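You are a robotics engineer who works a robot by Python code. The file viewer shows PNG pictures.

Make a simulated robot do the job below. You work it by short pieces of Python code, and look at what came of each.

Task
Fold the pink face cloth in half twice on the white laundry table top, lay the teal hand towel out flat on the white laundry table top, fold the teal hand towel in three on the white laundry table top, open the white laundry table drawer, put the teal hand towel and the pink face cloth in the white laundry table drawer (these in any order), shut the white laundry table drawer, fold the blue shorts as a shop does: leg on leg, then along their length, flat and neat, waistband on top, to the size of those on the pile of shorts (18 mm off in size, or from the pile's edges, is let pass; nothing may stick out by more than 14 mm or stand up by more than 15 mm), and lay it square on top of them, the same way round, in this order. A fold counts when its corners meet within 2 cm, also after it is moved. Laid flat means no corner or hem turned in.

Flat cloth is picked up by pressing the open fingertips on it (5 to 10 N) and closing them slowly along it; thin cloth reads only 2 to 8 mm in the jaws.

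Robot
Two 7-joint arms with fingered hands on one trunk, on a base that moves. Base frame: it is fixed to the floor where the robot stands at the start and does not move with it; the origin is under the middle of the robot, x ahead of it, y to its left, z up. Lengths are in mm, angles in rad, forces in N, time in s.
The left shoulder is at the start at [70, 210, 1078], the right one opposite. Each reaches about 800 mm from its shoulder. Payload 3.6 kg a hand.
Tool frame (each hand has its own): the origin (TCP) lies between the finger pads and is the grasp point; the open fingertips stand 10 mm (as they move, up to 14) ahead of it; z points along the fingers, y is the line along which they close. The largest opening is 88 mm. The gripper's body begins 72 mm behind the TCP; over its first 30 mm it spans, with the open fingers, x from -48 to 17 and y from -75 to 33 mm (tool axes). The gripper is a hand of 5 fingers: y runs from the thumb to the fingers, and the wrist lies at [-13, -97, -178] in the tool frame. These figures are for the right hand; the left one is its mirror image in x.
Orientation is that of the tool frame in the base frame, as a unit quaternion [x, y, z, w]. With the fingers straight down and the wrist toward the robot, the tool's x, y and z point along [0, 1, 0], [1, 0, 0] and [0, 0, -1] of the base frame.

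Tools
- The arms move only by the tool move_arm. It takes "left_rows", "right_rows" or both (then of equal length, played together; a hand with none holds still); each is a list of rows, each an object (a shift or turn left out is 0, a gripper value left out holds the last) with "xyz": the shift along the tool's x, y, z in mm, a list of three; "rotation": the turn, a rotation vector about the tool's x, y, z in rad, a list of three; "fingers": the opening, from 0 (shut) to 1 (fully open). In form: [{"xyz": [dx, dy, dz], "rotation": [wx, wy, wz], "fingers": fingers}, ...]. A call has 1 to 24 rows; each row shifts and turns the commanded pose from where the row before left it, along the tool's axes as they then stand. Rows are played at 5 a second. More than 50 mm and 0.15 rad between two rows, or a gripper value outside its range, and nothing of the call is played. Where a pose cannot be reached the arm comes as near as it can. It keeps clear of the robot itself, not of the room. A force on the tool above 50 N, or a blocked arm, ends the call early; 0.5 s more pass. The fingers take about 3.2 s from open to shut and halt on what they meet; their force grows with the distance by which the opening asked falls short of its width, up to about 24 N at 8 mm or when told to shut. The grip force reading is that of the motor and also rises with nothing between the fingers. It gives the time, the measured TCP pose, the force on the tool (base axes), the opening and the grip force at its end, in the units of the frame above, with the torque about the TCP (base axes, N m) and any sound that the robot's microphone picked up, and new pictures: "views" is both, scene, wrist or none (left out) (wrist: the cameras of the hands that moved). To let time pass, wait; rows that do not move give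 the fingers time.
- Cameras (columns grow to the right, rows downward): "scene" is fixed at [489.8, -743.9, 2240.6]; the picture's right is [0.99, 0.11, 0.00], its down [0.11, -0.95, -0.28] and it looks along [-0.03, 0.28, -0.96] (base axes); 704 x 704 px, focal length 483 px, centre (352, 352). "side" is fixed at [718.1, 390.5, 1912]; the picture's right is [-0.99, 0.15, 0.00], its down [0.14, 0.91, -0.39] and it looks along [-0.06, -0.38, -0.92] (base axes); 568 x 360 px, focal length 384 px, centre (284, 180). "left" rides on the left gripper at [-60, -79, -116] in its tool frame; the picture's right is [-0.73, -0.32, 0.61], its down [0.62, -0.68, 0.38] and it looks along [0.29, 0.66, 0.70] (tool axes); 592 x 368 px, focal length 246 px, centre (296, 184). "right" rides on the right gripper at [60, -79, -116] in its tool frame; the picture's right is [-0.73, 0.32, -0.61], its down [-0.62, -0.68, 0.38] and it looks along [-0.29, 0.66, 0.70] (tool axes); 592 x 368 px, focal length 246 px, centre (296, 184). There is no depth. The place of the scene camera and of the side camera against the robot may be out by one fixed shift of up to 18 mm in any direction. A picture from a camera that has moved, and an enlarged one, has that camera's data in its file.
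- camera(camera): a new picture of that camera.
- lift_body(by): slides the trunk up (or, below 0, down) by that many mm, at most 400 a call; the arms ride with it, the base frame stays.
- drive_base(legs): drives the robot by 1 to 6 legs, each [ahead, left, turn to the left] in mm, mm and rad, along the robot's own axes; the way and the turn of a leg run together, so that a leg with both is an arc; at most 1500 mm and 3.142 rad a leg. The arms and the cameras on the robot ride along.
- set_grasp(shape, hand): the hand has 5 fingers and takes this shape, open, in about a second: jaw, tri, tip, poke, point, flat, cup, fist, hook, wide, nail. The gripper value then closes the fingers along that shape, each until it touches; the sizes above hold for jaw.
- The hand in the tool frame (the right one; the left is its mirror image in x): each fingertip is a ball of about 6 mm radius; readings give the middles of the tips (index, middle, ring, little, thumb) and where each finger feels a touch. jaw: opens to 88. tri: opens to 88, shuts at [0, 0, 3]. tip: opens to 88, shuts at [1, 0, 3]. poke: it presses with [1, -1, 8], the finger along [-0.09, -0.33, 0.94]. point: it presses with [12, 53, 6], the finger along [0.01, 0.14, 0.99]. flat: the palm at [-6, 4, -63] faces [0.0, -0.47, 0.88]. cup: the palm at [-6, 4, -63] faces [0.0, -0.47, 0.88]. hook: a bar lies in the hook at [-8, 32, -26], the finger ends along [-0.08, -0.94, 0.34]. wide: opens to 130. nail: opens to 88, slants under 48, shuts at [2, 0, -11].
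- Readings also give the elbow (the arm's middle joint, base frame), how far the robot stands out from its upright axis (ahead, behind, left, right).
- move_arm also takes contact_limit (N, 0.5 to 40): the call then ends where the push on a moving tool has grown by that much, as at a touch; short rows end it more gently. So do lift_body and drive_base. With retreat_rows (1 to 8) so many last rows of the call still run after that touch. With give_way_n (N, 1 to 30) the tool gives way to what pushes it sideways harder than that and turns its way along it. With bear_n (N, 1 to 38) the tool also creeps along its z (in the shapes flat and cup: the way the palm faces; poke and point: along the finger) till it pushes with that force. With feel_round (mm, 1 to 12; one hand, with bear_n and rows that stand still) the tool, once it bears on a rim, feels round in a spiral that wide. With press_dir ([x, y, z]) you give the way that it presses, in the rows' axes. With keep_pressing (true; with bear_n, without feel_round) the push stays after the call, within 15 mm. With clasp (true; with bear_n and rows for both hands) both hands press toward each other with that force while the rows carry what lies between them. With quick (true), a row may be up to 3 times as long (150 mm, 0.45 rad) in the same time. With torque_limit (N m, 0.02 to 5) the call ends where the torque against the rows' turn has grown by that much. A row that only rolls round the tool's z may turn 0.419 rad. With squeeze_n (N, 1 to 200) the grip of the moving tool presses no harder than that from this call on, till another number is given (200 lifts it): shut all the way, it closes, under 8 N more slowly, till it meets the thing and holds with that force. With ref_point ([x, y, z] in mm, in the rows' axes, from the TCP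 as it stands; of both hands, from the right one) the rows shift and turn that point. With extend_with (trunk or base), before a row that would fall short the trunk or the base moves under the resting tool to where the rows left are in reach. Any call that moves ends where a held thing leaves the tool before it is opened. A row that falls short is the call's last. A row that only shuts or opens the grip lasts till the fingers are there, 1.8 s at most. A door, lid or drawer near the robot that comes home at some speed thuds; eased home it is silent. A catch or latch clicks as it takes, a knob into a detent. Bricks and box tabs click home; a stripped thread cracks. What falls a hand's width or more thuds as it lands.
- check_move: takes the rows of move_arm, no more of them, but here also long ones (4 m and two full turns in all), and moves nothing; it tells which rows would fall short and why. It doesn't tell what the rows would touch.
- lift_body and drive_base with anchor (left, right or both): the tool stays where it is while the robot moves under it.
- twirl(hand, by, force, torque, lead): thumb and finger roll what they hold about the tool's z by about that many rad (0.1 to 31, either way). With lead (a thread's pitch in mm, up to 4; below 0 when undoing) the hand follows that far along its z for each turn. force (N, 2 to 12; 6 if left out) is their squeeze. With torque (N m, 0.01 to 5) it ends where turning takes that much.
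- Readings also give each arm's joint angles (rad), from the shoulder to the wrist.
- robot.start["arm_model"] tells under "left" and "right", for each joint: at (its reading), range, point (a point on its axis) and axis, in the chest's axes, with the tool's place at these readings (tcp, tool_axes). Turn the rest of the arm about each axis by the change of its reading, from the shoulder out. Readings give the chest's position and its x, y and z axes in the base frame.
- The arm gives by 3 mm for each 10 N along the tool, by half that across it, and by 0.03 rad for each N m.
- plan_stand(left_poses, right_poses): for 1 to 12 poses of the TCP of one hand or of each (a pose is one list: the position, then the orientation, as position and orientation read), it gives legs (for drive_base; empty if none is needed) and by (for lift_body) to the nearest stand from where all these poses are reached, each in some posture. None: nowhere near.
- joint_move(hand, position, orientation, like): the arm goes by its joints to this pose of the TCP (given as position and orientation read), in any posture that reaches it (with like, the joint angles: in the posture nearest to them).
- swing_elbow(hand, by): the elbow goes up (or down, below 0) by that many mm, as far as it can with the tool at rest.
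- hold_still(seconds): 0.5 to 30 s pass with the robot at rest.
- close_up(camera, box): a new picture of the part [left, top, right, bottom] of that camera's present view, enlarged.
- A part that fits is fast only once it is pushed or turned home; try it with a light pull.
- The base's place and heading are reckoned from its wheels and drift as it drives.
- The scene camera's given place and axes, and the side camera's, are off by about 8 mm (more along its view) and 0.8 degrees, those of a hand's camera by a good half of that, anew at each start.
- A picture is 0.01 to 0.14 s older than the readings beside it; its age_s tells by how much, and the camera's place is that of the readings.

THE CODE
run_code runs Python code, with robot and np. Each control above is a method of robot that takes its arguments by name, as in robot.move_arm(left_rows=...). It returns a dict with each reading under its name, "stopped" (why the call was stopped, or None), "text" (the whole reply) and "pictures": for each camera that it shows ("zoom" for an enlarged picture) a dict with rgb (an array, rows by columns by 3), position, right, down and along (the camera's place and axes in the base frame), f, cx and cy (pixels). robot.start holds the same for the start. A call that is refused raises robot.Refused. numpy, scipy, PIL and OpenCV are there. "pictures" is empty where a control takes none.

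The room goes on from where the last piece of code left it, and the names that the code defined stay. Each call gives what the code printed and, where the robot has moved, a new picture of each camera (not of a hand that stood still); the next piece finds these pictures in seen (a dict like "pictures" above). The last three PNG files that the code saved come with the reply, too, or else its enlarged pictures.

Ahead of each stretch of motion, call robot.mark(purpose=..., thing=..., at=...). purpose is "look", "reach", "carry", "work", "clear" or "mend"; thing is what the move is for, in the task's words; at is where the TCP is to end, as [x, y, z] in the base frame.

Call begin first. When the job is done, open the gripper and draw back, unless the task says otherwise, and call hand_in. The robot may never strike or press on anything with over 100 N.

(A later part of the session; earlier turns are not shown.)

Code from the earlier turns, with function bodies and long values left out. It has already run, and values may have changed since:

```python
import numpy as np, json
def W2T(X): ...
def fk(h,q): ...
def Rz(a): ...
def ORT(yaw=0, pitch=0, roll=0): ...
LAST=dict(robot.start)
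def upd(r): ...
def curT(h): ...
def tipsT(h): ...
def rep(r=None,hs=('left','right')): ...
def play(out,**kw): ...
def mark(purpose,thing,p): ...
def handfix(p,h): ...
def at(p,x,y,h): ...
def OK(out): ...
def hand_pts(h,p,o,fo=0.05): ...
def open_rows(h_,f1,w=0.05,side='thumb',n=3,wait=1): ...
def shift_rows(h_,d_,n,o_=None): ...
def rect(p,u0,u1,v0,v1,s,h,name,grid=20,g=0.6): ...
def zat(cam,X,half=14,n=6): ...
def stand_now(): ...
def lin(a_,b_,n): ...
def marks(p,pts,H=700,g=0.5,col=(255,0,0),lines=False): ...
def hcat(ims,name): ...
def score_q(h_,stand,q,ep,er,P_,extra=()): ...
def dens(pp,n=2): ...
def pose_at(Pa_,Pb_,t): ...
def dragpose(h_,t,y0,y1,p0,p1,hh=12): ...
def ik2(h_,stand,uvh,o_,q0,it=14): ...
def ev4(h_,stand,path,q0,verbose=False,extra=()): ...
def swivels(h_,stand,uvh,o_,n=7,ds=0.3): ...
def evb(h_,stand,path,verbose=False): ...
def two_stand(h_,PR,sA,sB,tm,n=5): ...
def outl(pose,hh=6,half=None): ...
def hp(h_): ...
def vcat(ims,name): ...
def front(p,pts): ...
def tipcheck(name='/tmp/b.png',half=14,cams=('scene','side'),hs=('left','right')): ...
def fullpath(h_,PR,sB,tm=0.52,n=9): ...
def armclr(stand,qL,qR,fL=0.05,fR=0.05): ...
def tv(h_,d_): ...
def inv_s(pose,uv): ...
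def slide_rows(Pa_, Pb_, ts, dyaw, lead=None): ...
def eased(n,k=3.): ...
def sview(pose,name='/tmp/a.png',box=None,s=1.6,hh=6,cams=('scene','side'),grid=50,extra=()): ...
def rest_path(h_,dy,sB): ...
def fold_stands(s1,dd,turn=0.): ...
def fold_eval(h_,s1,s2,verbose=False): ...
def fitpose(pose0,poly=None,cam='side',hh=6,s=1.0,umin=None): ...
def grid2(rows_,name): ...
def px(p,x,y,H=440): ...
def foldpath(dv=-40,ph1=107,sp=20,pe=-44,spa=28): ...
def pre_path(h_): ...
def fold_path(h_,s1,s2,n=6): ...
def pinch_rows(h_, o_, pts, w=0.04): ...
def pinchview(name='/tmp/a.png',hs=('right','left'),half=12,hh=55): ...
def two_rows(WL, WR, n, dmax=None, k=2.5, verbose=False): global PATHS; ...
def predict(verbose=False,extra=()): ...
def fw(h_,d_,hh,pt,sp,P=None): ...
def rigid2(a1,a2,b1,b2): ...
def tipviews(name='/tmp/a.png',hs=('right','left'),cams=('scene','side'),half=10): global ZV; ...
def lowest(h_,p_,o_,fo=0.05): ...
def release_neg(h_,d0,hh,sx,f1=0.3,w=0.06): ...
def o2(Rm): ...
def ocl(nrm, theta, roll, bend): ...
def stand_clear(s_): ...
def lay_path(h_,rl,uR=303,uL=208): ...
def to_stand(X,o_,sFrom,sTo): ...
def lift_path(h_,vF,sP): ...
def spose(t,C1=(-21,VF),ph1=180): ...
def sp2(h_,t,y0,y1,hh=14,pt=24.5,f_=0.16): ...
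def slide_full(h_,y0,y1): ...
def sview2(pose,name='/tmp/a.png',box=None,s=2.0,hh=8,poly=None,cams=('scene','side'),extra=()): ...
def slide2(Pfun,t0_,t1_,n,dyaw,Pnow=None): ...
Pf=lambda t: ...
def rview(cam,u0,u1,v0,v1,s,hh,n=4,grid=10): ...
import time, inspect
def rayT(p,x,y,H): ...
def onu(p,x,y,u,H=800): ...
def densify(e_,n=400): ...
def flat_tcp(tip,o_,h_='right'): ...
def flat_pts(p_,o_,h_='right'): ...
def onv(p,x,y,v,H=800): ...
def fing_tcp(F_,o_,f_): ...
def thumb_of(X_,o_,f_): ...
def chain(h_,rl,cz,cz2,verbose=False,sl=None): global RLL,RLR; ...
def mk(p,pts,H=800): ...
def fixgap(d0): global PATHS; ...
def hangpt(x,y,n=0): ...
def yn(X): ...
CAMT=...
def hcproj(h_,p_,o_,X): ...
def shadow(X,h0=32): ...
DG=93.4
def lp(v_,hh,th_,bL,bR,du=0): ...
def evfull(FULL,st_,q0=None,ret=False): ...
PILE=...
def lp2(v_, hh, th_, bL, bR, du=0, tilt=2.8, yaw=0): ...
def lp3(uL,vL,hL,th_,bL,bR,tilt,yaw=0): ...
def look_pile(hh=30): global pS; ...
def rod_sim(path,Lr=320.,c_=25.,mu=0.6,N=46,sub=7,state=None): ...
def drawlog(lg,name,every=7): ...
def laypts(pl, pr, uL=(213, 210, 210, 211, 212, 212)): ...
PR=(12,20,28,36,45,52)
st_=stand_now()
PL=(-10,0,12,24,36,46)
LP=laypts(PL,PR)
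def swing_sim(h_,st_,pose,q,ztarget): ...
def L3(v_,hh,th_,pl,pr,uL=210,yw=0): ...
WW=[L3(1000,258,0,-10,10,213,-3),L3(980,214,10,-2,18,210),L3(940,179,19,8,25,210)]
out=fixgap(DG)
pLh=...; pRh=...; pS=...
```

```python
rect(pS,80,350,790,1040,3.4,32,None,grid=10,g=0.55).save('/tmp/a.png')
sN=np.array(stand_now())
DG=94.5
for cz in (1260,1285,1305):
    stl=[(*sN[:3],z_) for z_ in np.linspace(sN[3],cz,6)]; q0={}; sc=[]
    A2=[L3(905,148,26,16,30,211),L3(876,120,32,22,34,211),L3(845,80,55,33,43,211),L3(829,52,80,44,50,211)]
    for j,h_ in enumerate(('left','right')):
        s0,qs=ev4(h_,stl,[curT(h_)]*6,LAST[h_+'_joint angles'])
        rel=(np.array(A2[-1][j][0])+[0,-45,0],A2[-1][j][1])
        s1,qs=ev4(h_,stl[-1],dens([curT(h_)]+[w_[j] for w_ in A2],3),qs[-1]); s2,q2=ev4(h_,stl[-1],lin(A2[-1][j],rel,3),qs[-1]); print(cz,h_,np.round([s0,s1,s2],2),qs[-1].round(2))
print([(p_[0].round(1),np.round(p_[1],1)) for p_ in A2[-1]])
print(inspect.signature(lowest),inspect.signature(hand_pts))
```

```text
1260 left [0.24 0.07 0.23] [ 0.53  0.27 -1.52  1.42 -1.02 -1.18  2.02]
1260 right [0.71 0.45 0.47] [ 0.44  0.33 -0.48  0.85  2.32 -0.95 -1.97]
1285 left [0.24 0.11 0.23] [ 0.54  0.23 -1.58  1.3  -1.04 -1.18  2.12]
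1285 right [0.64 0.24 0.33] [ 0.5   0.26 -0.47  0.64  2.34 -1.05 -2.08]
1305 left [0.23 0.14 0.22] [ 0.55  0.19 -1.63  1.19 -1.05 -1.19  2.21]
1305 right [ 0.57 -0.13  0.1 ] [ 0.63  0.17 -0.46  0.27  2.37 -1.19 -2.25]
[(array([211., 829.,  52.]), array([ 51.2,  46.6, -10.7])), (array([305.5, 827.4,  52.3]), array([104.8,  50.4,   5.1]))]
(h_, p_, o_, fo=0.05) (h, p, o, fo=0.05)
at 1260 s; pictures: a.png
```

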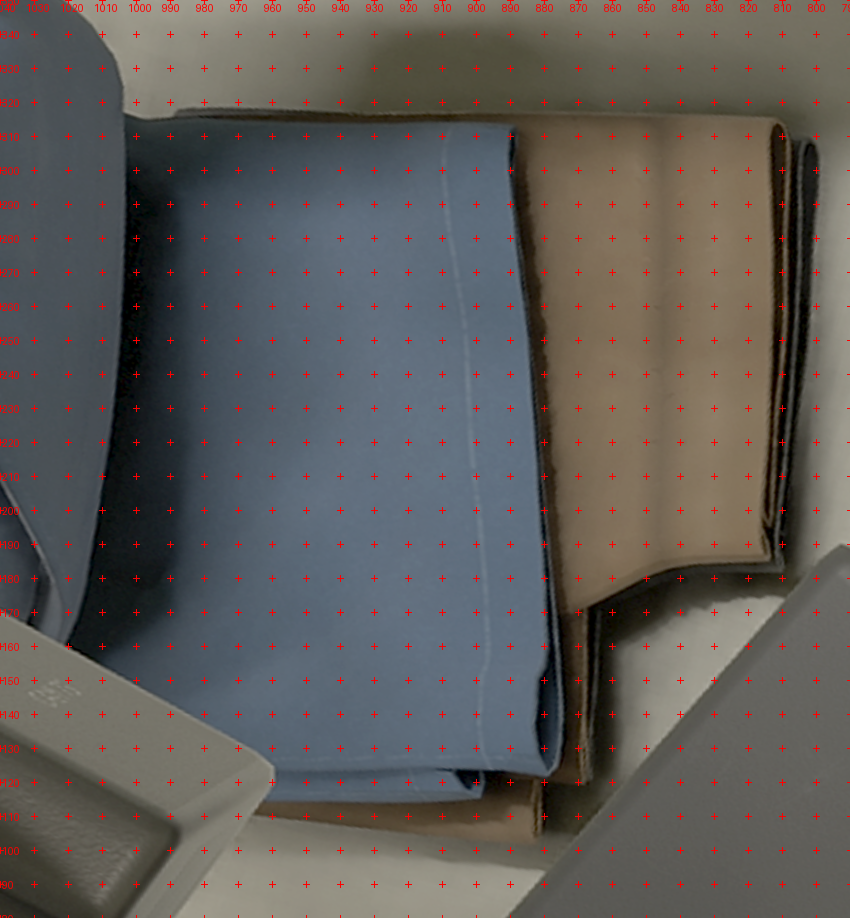

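```python
mark('work','blue shorts',curT('right')[0])
r=upd(robot.lift_body(by=130,anchor='both')); print(r['stopped']); rep()
WW=[L3(905,148,26,16,30,211),L3(876,120,32,22,34,211),L3(847,82,54,33,43,211)]
out=two_rows([w_[0] for w_ in WW],[w_[1] for w_ in WW],15); out=fixgap(DG); predict()
def handviews():
    global pRh,pLh
    pRh=handfix(robot.camera(camera='right')['pictures']['right'],'right'); pLh=handfix(robot.camera(camera='left')['pictures']['left'],'left')
    marks(pRh,PILE,H=736,lines=True).save('/tmp/b.png'); marks(pLh,PILE,H=736,lines=True).save('/tmp/c.png')
if not r['stopped'] and OK(out):
    mark('work','blue shorts',WW[-1][1][0])
    r=play(out); print(r['stopped']); rep(); handviews()
    pS=zat('scene',(260,960,60),36,4); marks(pS,PILE,H=900,lines=True).save('/tmp/a.png')
```

```text
None
left T [210.6 940.6 178.9] o [ 81.8  10.8 -45. ] F [-1.2, 1.8, 0.2] w 3.0 g 5.0 q [ 1.42  0.53 -2.06  1.83 -0.   -1.14  2.83]
right T [303.4 938.9 180.2] o [88.3 24.7 19.9] F [-0.1, -0.7, -1.1] w 5.4 g 5.2 q [ 1.    0.46 -1.2   1.15  1.85 -0.48 -0.54]
t 1262.0 chest z 1262.1
max step [np.float64(13.3), np.float64(13.3)] max turn [np.float64(0.052), np.float64(0.031)] spacing [93.1 94.5 94.5]
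left score 0.08 [ 0.53  0.34 -1.44  1.54 -0.9  -1.16  2.21]
right score 0.61 [ 0.47  0.41 -0.61  1.05  2.25 -0.74 -1.61]
arm clearance 65
15 rows: every row is in reach
left fingertips at the last pose, as now bent (base frame): [[546.0, 559.0, 866.0], [533.0, 562.0, 859.0], [519.0, 560.0, 853.0], [504.0, 558.0, 856.0], [541.0, 546.0, 855.0]]
right fingertips at the last pose, as now bent (base frame): [[619.0, 589.0, 866.0], [630.0, 599.0, 865.0], [645.0, 602.0, 860.0], [660.0, 606.0, 866.0], [629.0, 582.0, 857.0]]
None
left T [211.4 847.1  82.2] o [ 70.5  38.1 -32.5] F [-1.1, 1.7, 0.9] w 3.0 g 5.4 q [ 0.74  0.35 -1.72  1.56 -0.76 -1.33  2.35]
right T [306.1 845.5  83.4] o [94.7 43.7 15.1] F [-0.1, -0.1, -0.4] w 5.4 g 5.6 q [ 0.45  0.41 -0.6   1.09  2.24 -0.72 -1.6 ]
t 1265.5 chest z 1263.8
at 1266 s; pictures: scene, right, left, side, b.png, c.png, a.png
```

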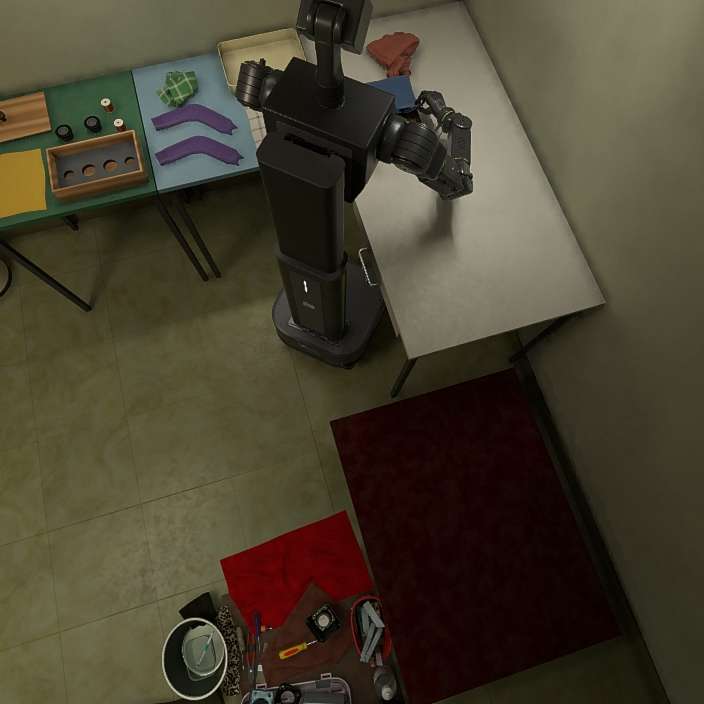

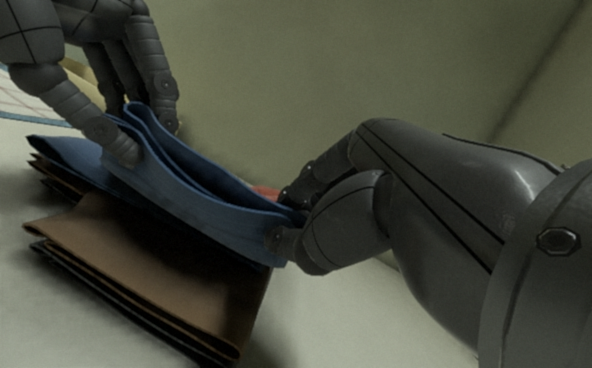

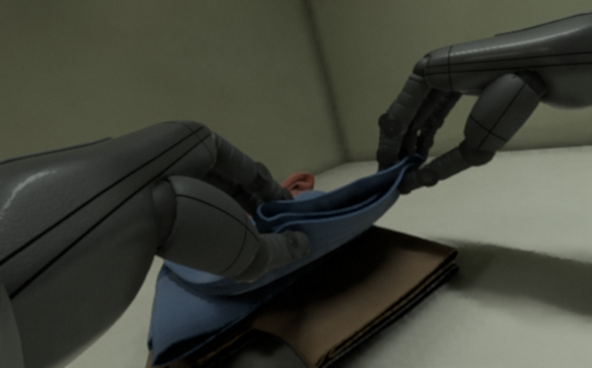

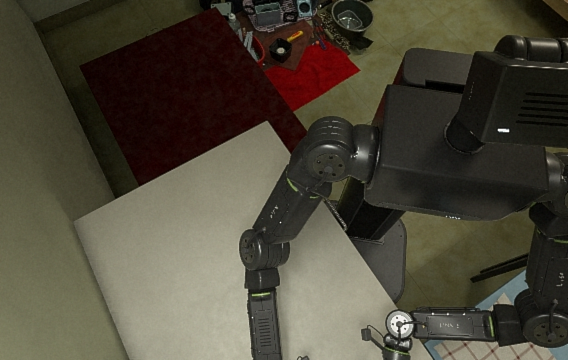

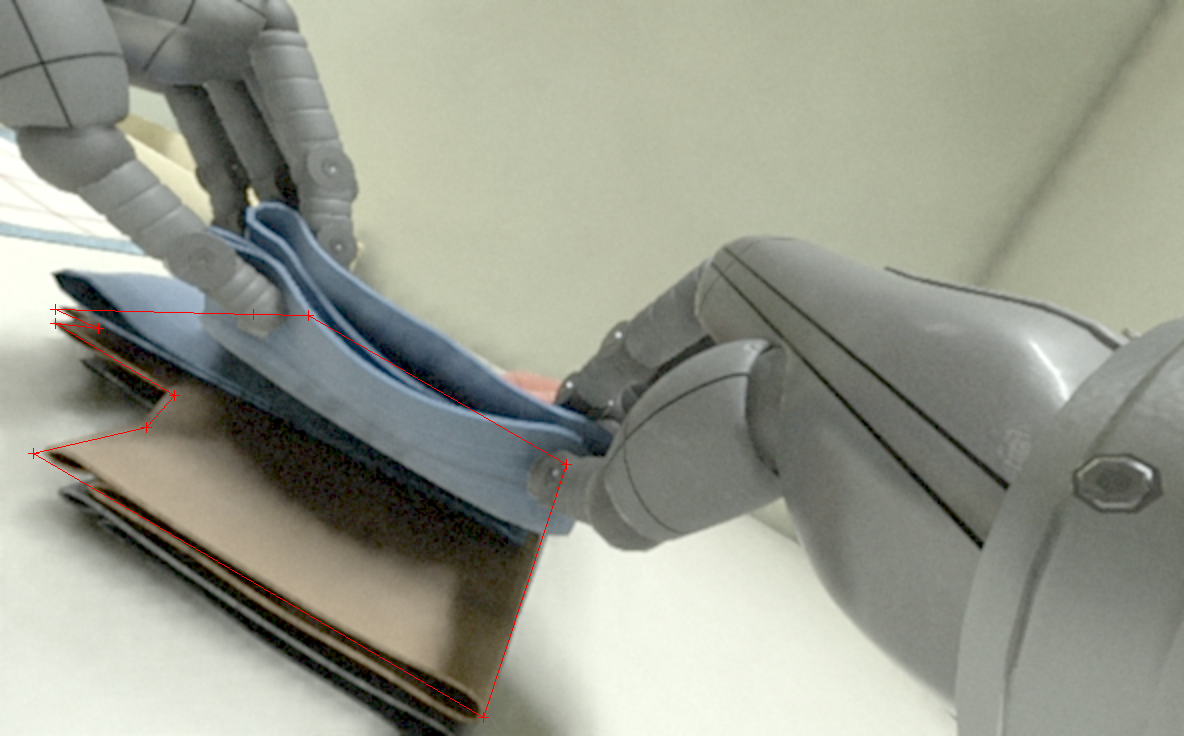

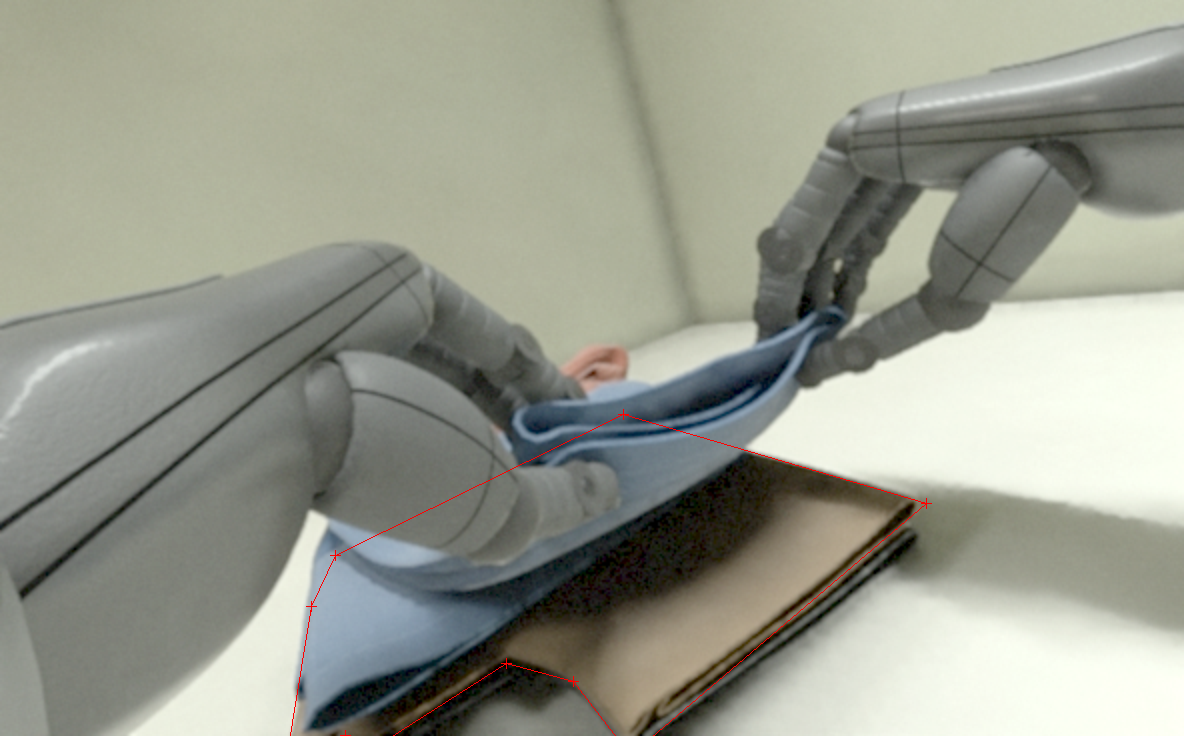

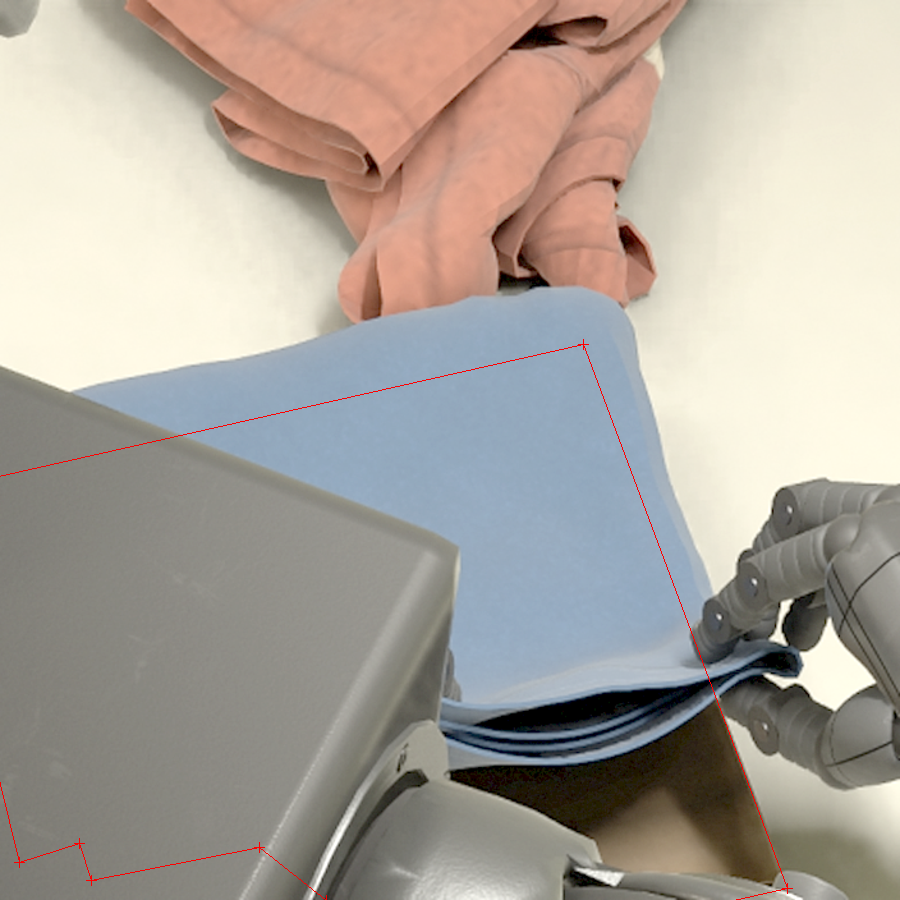

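```python
for hh in (48,55,62):
    print(hh,[at(*px(pS,x,y,900),hh)[:2].round(0).tolist() for x,y in [(75,392),(230,360),(400,313),(560,287),(615,300),(640,370),(670,480),(705,590)]])
print('left cam silhouette top of fold',[ (onv(pLh,x,y,1000,736).round(0).tolist()) for x,y in [(600,388),(630,381),(650,385),(335,528)]])
zl=zat('left',(290,990,55),35,3); zl2=zat('left',(130,960,40),60,3)
hcat([marks(zl,[(320,1000,50),(320,1000,60),(320,1000,70),(280,1000,50),(280,1000,60),(280,1000,70)],H=560),marks(zl2,PILE,H=560)],'/tmp/a.png')
```

```text
48 [[165.0, 1018.0], [212.0, 1017.0], [265.0, 1020.0], [313.0, 1017.0], [327.0, 1008.0], [326.0, 982.0], [322.0, 942.0], [319.0, 902.0]]
55 [[162.0, 1012.0], [209.0, 1011.0], [262.0, 1014.0], [310.0, 1010.0], [324.0, 1001.0], [323.0, 975.0], [318.0, 936.0], [316.0, 896.0]]
62 [[160.0, 1005.0], [206.0, 1004.0], [259.0, 1007.0], [306.0, 1003.0], [320.0, 995.0], [319.0, 969.0], [315.0, 929.0], [312.0, 890.0]]
left cam silhouette top of fold [[303.0, 1000.0, 59.0], [326.0, 1000.0, 55.0], [340.0, 1000.0, 46.0], [138.0, 1000.0, 47.0]]
at 1266 s; pictures: a.png
```

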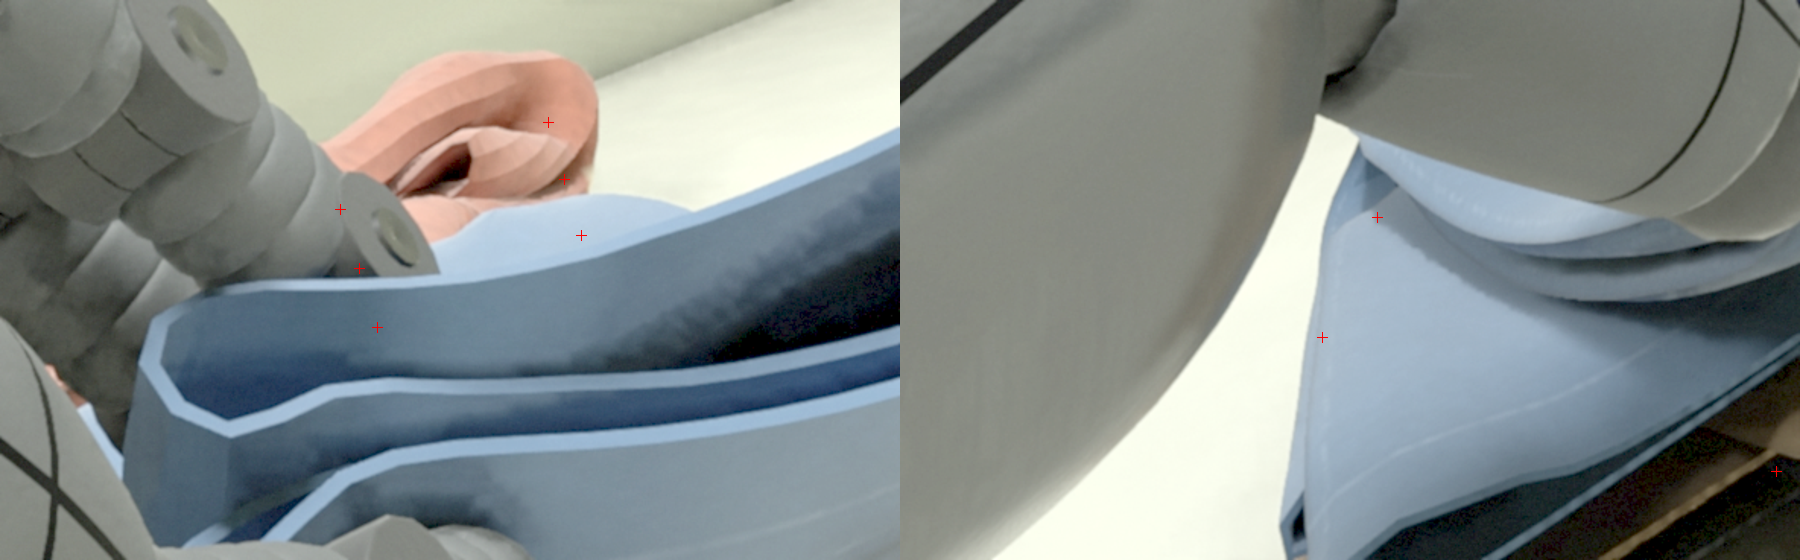

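```python
def L4(v_,hh,th_,pl,pr,uL=210.5,yw=0,tilt=0): return lp3(uL,v_,hh,th_,th_-pl,th_-pr,tilt,yw)
WW=[L4(836,60,70,41,49,210.5,0,-0.3),L4(831,44,82,47,53,210.5,0.6,0)]
for j,h_ in enumerate(('left','right')): print(h_,WW[-1][j][0].round(1),np.round(WW[-1][j][1],1),'lowest',lowest(h_,*WW[-1][j],0.05),'cam',(WW[-1][j][0]+ORT(*WW[-1][j][1])@CAMT[h_][0]).round(0),'thumb',thumb_of(*WW[-1][j],0.05).round(1))
out=two_rows([w_[0] for w_ in WW],[w_[1] for w_ in WW],8); out=fixgap(DG); predict()
if OK(out):
    mark('work','blue shorts',WW[-1][1][0])
    r=play(out); print(r['stopped']); rep(); handviews(); print(np.round(tipsT('right'),1)); print(np.round(tipsT('left'),1))
    pS=zat('scene',(260,940,50),36,4); marks(pS,PILE,H=900,lines=True).save('/tmp/a.png')
```

```text
left [210.5 831.   44. ] [51.5 49.1 -8.8] lowest (27.1, 8) cam [153. 691.  65.] thumb [207.9 827.8  35.4]
right [305. 832.  44.] [106.7  53.4   4.6] lowest (26.0, 12) cam [298. 680.  52.] thumb [306.  828.7  35.2]
max step [np.float64(7.3), np.float64(7.5)] max turn [np.float64(0.059), np.float64(0.037)] spacing [94.6 94.5 94.5]
left score 0.16 [ 0.46  0.23 -1.46  1.32 -1.13 -1.17  2.05]
right score 0.19 [ 0.53  0.25 -0.45  0.59  2.35 -1.12 -2.11]
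arm clearance 63
8 rows: every row is in reach
left fingertips at the last pose, as now bent (base frame): [[553.0, 542.0, 828.0], [539.0, 547.0, 825.0], [524.0, 546.0, 823.0], [510.0, 545.0, 829.0], [545.0, 532.0, 816.0]]
right fingertips at the last pose, as now bent (base frame): [[623.0, 575.0, 827.0], [634.0, 586.0, 828.0], [648.0, 591.0, 824.0], [663.0, 595.0, 831.0], [634.0, 570.0, 817.0]]
None
left T [210.3 830.9  44.1] o [51.6 49.  -9.4] F [-0.8, 1.7, 0.5] w 3.0 g 5.2 q [ 0.54  0.25 -1.58  1.36 -1.05 -1.25  2.08]
right T [304.6 831.6  44.3] o [106.7  53.3   4.7] F [-0.7, 0.3, -0.9] w 5.4 g 5.0 q [ 0.49  0.26 -0.46  0.67  2.35 -1.08 -2.08]
t 1267.7 chest z 1263.7
[[296.3 835.7  47.3]
 [310.3 841.4  46.9]
 [326.2 841.1  44.5]
 [340.6 838.2  50.4]
 [305.  827.2  37. ]]
[[218.6 833.1  48.7]
 [209.3 843.5  45.5]
 [194.3 849.3  42. ]
 [180.8 852.8  48.2]
 [209.1 826.7  36.1]]
at 1268 s; pictures: scene, right, left, side, b.png, c.png, a.png
```

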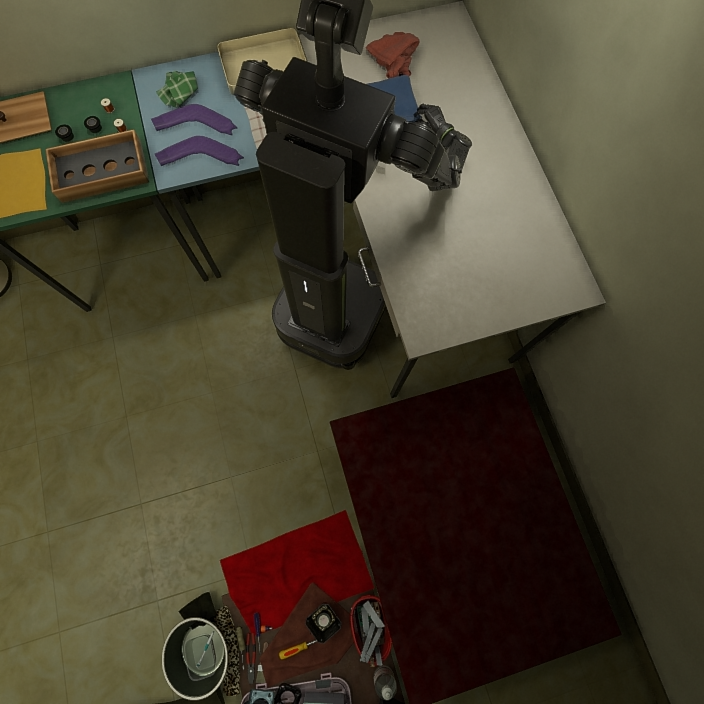

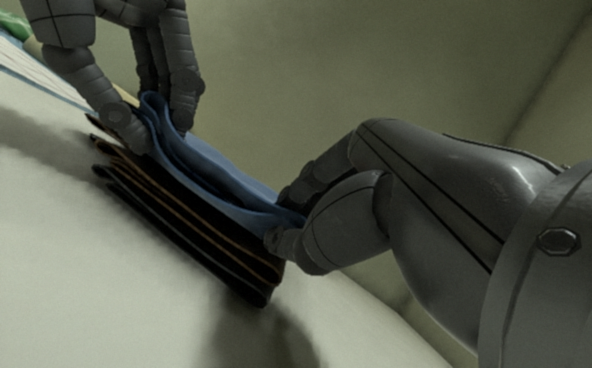

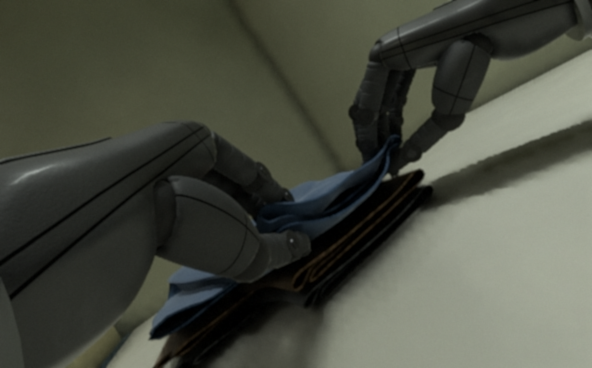

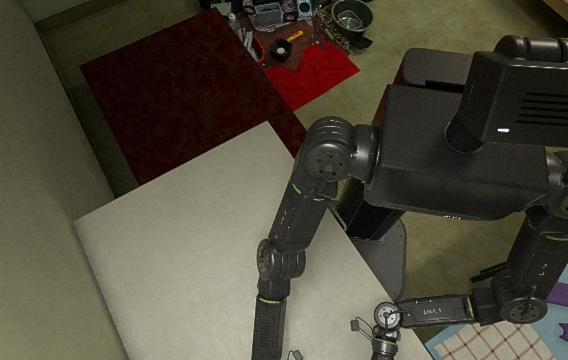

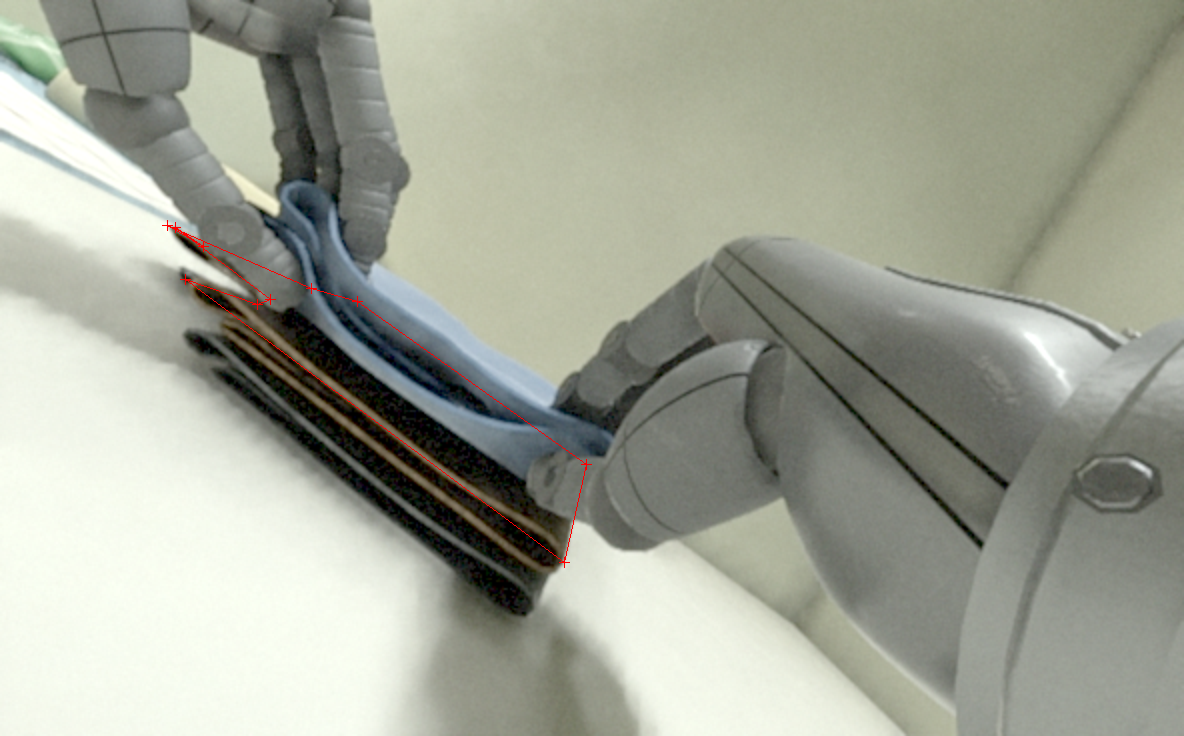

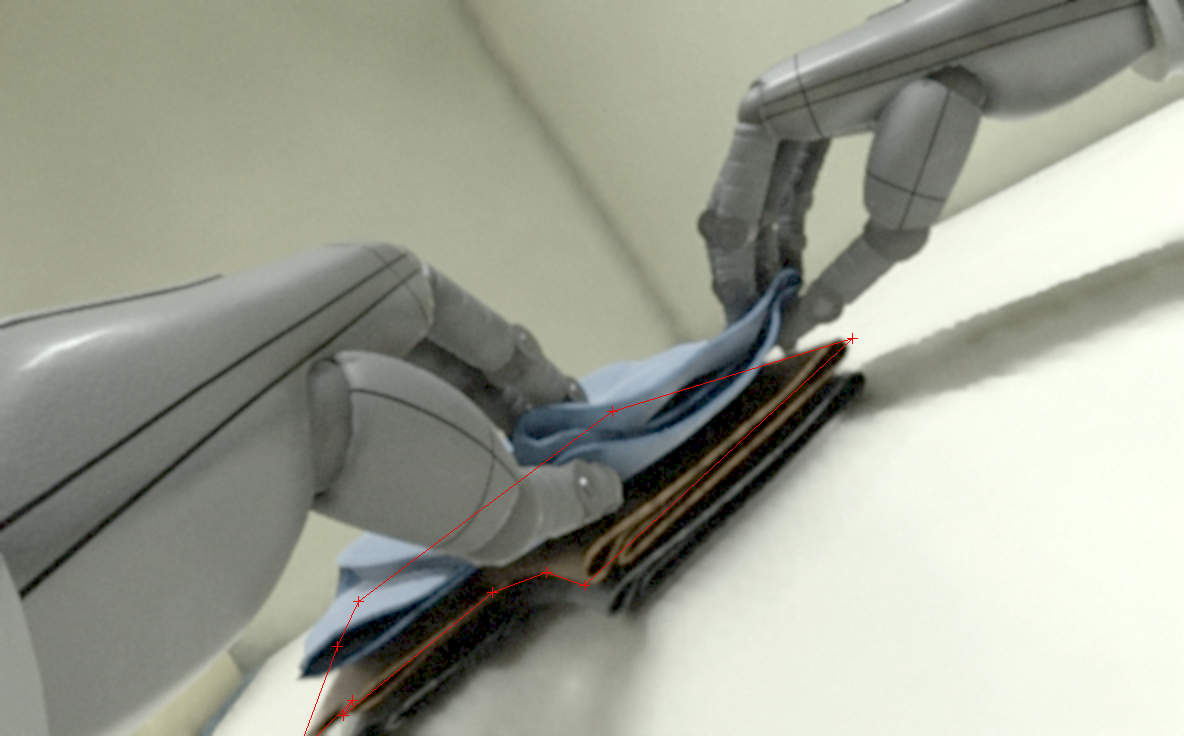

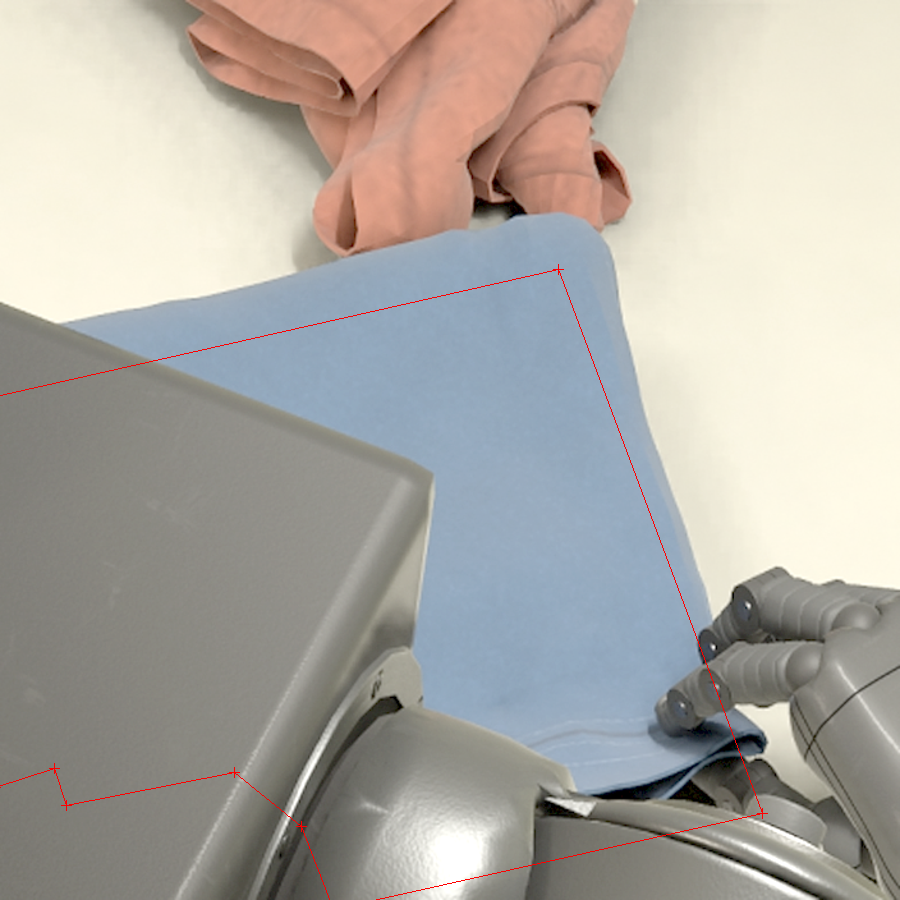

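```python
for hh in (48,54):
    print(hh,[at(*px(pS,x,y,900),hh)[:2].round(0).tolist() for x,y in [(70,322),(230,291),(400,241),(550,213),(603,235),(622,320),(650,430),(705,590)]])
print('waist edge',[at(*px(pS,x,y,900),hh).round(0).tolist() for x,y,hh in [(765,742,55),(700,765,50),(600,793,46)]])
print('cams',W2T(np.array(pRh['position'])).round(0),W2T(np.array(pLh['position'])).round(0))
zr=zat('right',(260,990,50),62,4); zl=zat('left',(300,990,50),45,4); zl2=zat('left',(125,930,35),60,4)
G1=[(u_,1000,h_) for u_ in (200,240,280,320) for h_ in (40,50,60)]
grid2([[marks(zr,G1,H=520),marks(zl,G1,H=520)],[marks(zl2,[(u_,v_,h_) for u_,v_ in ((120,878),(130,1005)) for h_ in (20,30,40,50)],H=520),marks(zat('right',(260,820,30),75,4),[(u_,819,h_) for u_ in (200,260,319) for h_ in (20,30,40)],H=520)]],'/tmp/a.png')
```

```text
48 [[170.0, 1015.0], [218.0, 1013.0], [271.0, 1017.0], [317.0, 1015.0], [329.0, 1003.0], [325.0, 973.0], [320.0, 933.0], [317.0, 875.0]]
54 [[168.0, 1009.0], [216.0, 1008.0], [269.0, 1012.0], [314.0, 1010.0], [327.0, 998.0], [322.0, 967.0], [317.0, 928.0], [315.0, 870.0]]
waist edge [[314.0, 815.0, 55.0], [296.0, 816.0, 50.0], [267.0, 818.0, 46.0]]
cams [302. 686.  55.] [161. 701.  65.]
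at 1268 s; pictures: a.png
```

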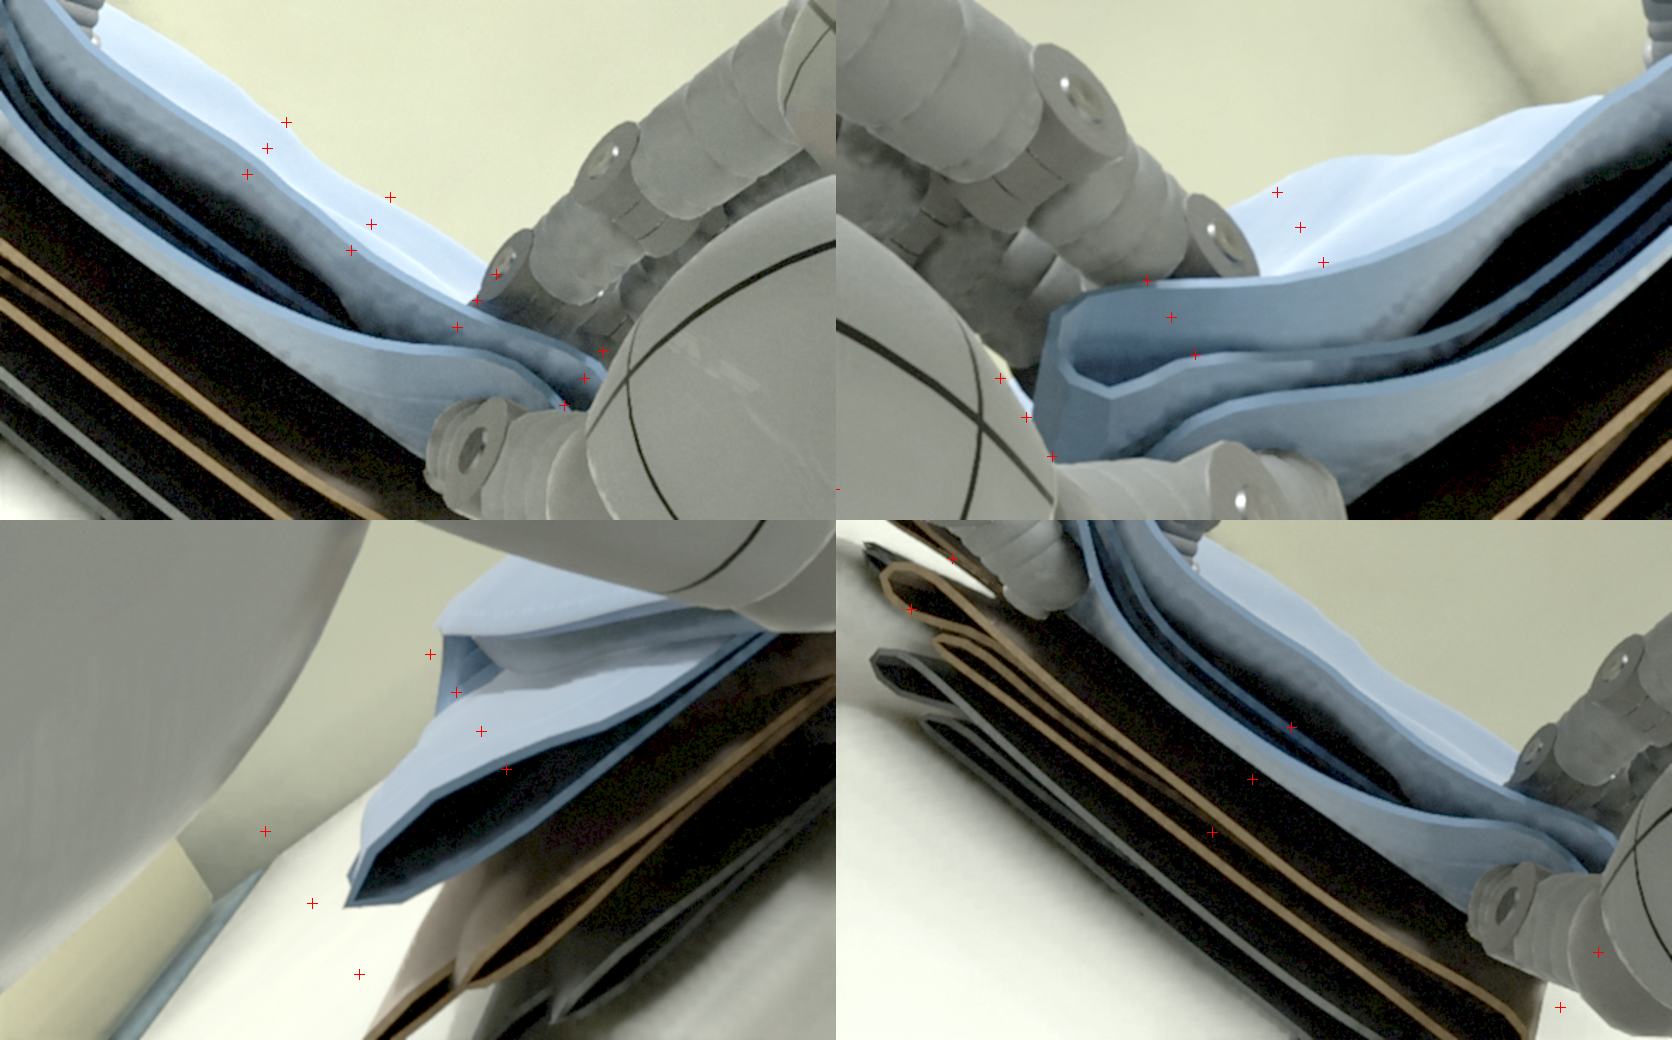

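```python
rows=open_rows('right',0.34,w=0.06,side='thumb',n=4,wait=1)+shift_rows('right',(3,-34,-0.5),8)
out={'right_rows':rows}
if OK(out):
    mark('clear','blue shorts',curT('right')[0]+[3,-26,10])
    r=play(out); print(r['stopped']); rep(); print(np.round(tipsT('right'),1)); handviews()
    pS=zat('scene',(260,940,50),36,4); marks(pS,PILE,H=900,lines=True).save('/tmp/a.png')
```

```text
13 rows: every row is in reach
right fingertips at the last pose, as now bent (base frame): [[634.0, 551.0, 836.0], [645.0, 561.0, 837.0], [659.0, 566.0, 834.0], [674.0, 570.0, 840.0], [645.0, 546.0, 826.0]]
None
left T [210.3 830.6  44.1] o [51.7 48.9 -9.3] F [-1.4, 1.3, 0.7] w 3.0 g 5.1 q [ 0.54  0.25 -1.58  1.36 -1.05 -1.25  2.08]
right T [305.6 805.4  53. ] o [106.7  53.2   4.8] F [0.2, 0.4, -1.4] w 27.9 g 0.1 q [ 0.39  0.34 -0.43  0.87  2.34 -1.04 -2.01]
t 1271.4 chest z 1263.7
[[296.1 817.1  67.6]
 [310.3 824.8  66.5]
 [323.5 825.7  68.4]
 [338.1 823.7  76.1]
 [308.4 794.5  33.8]]
at 1271 s; pictures: scene, right, side, b.png, c.png, a.png
```

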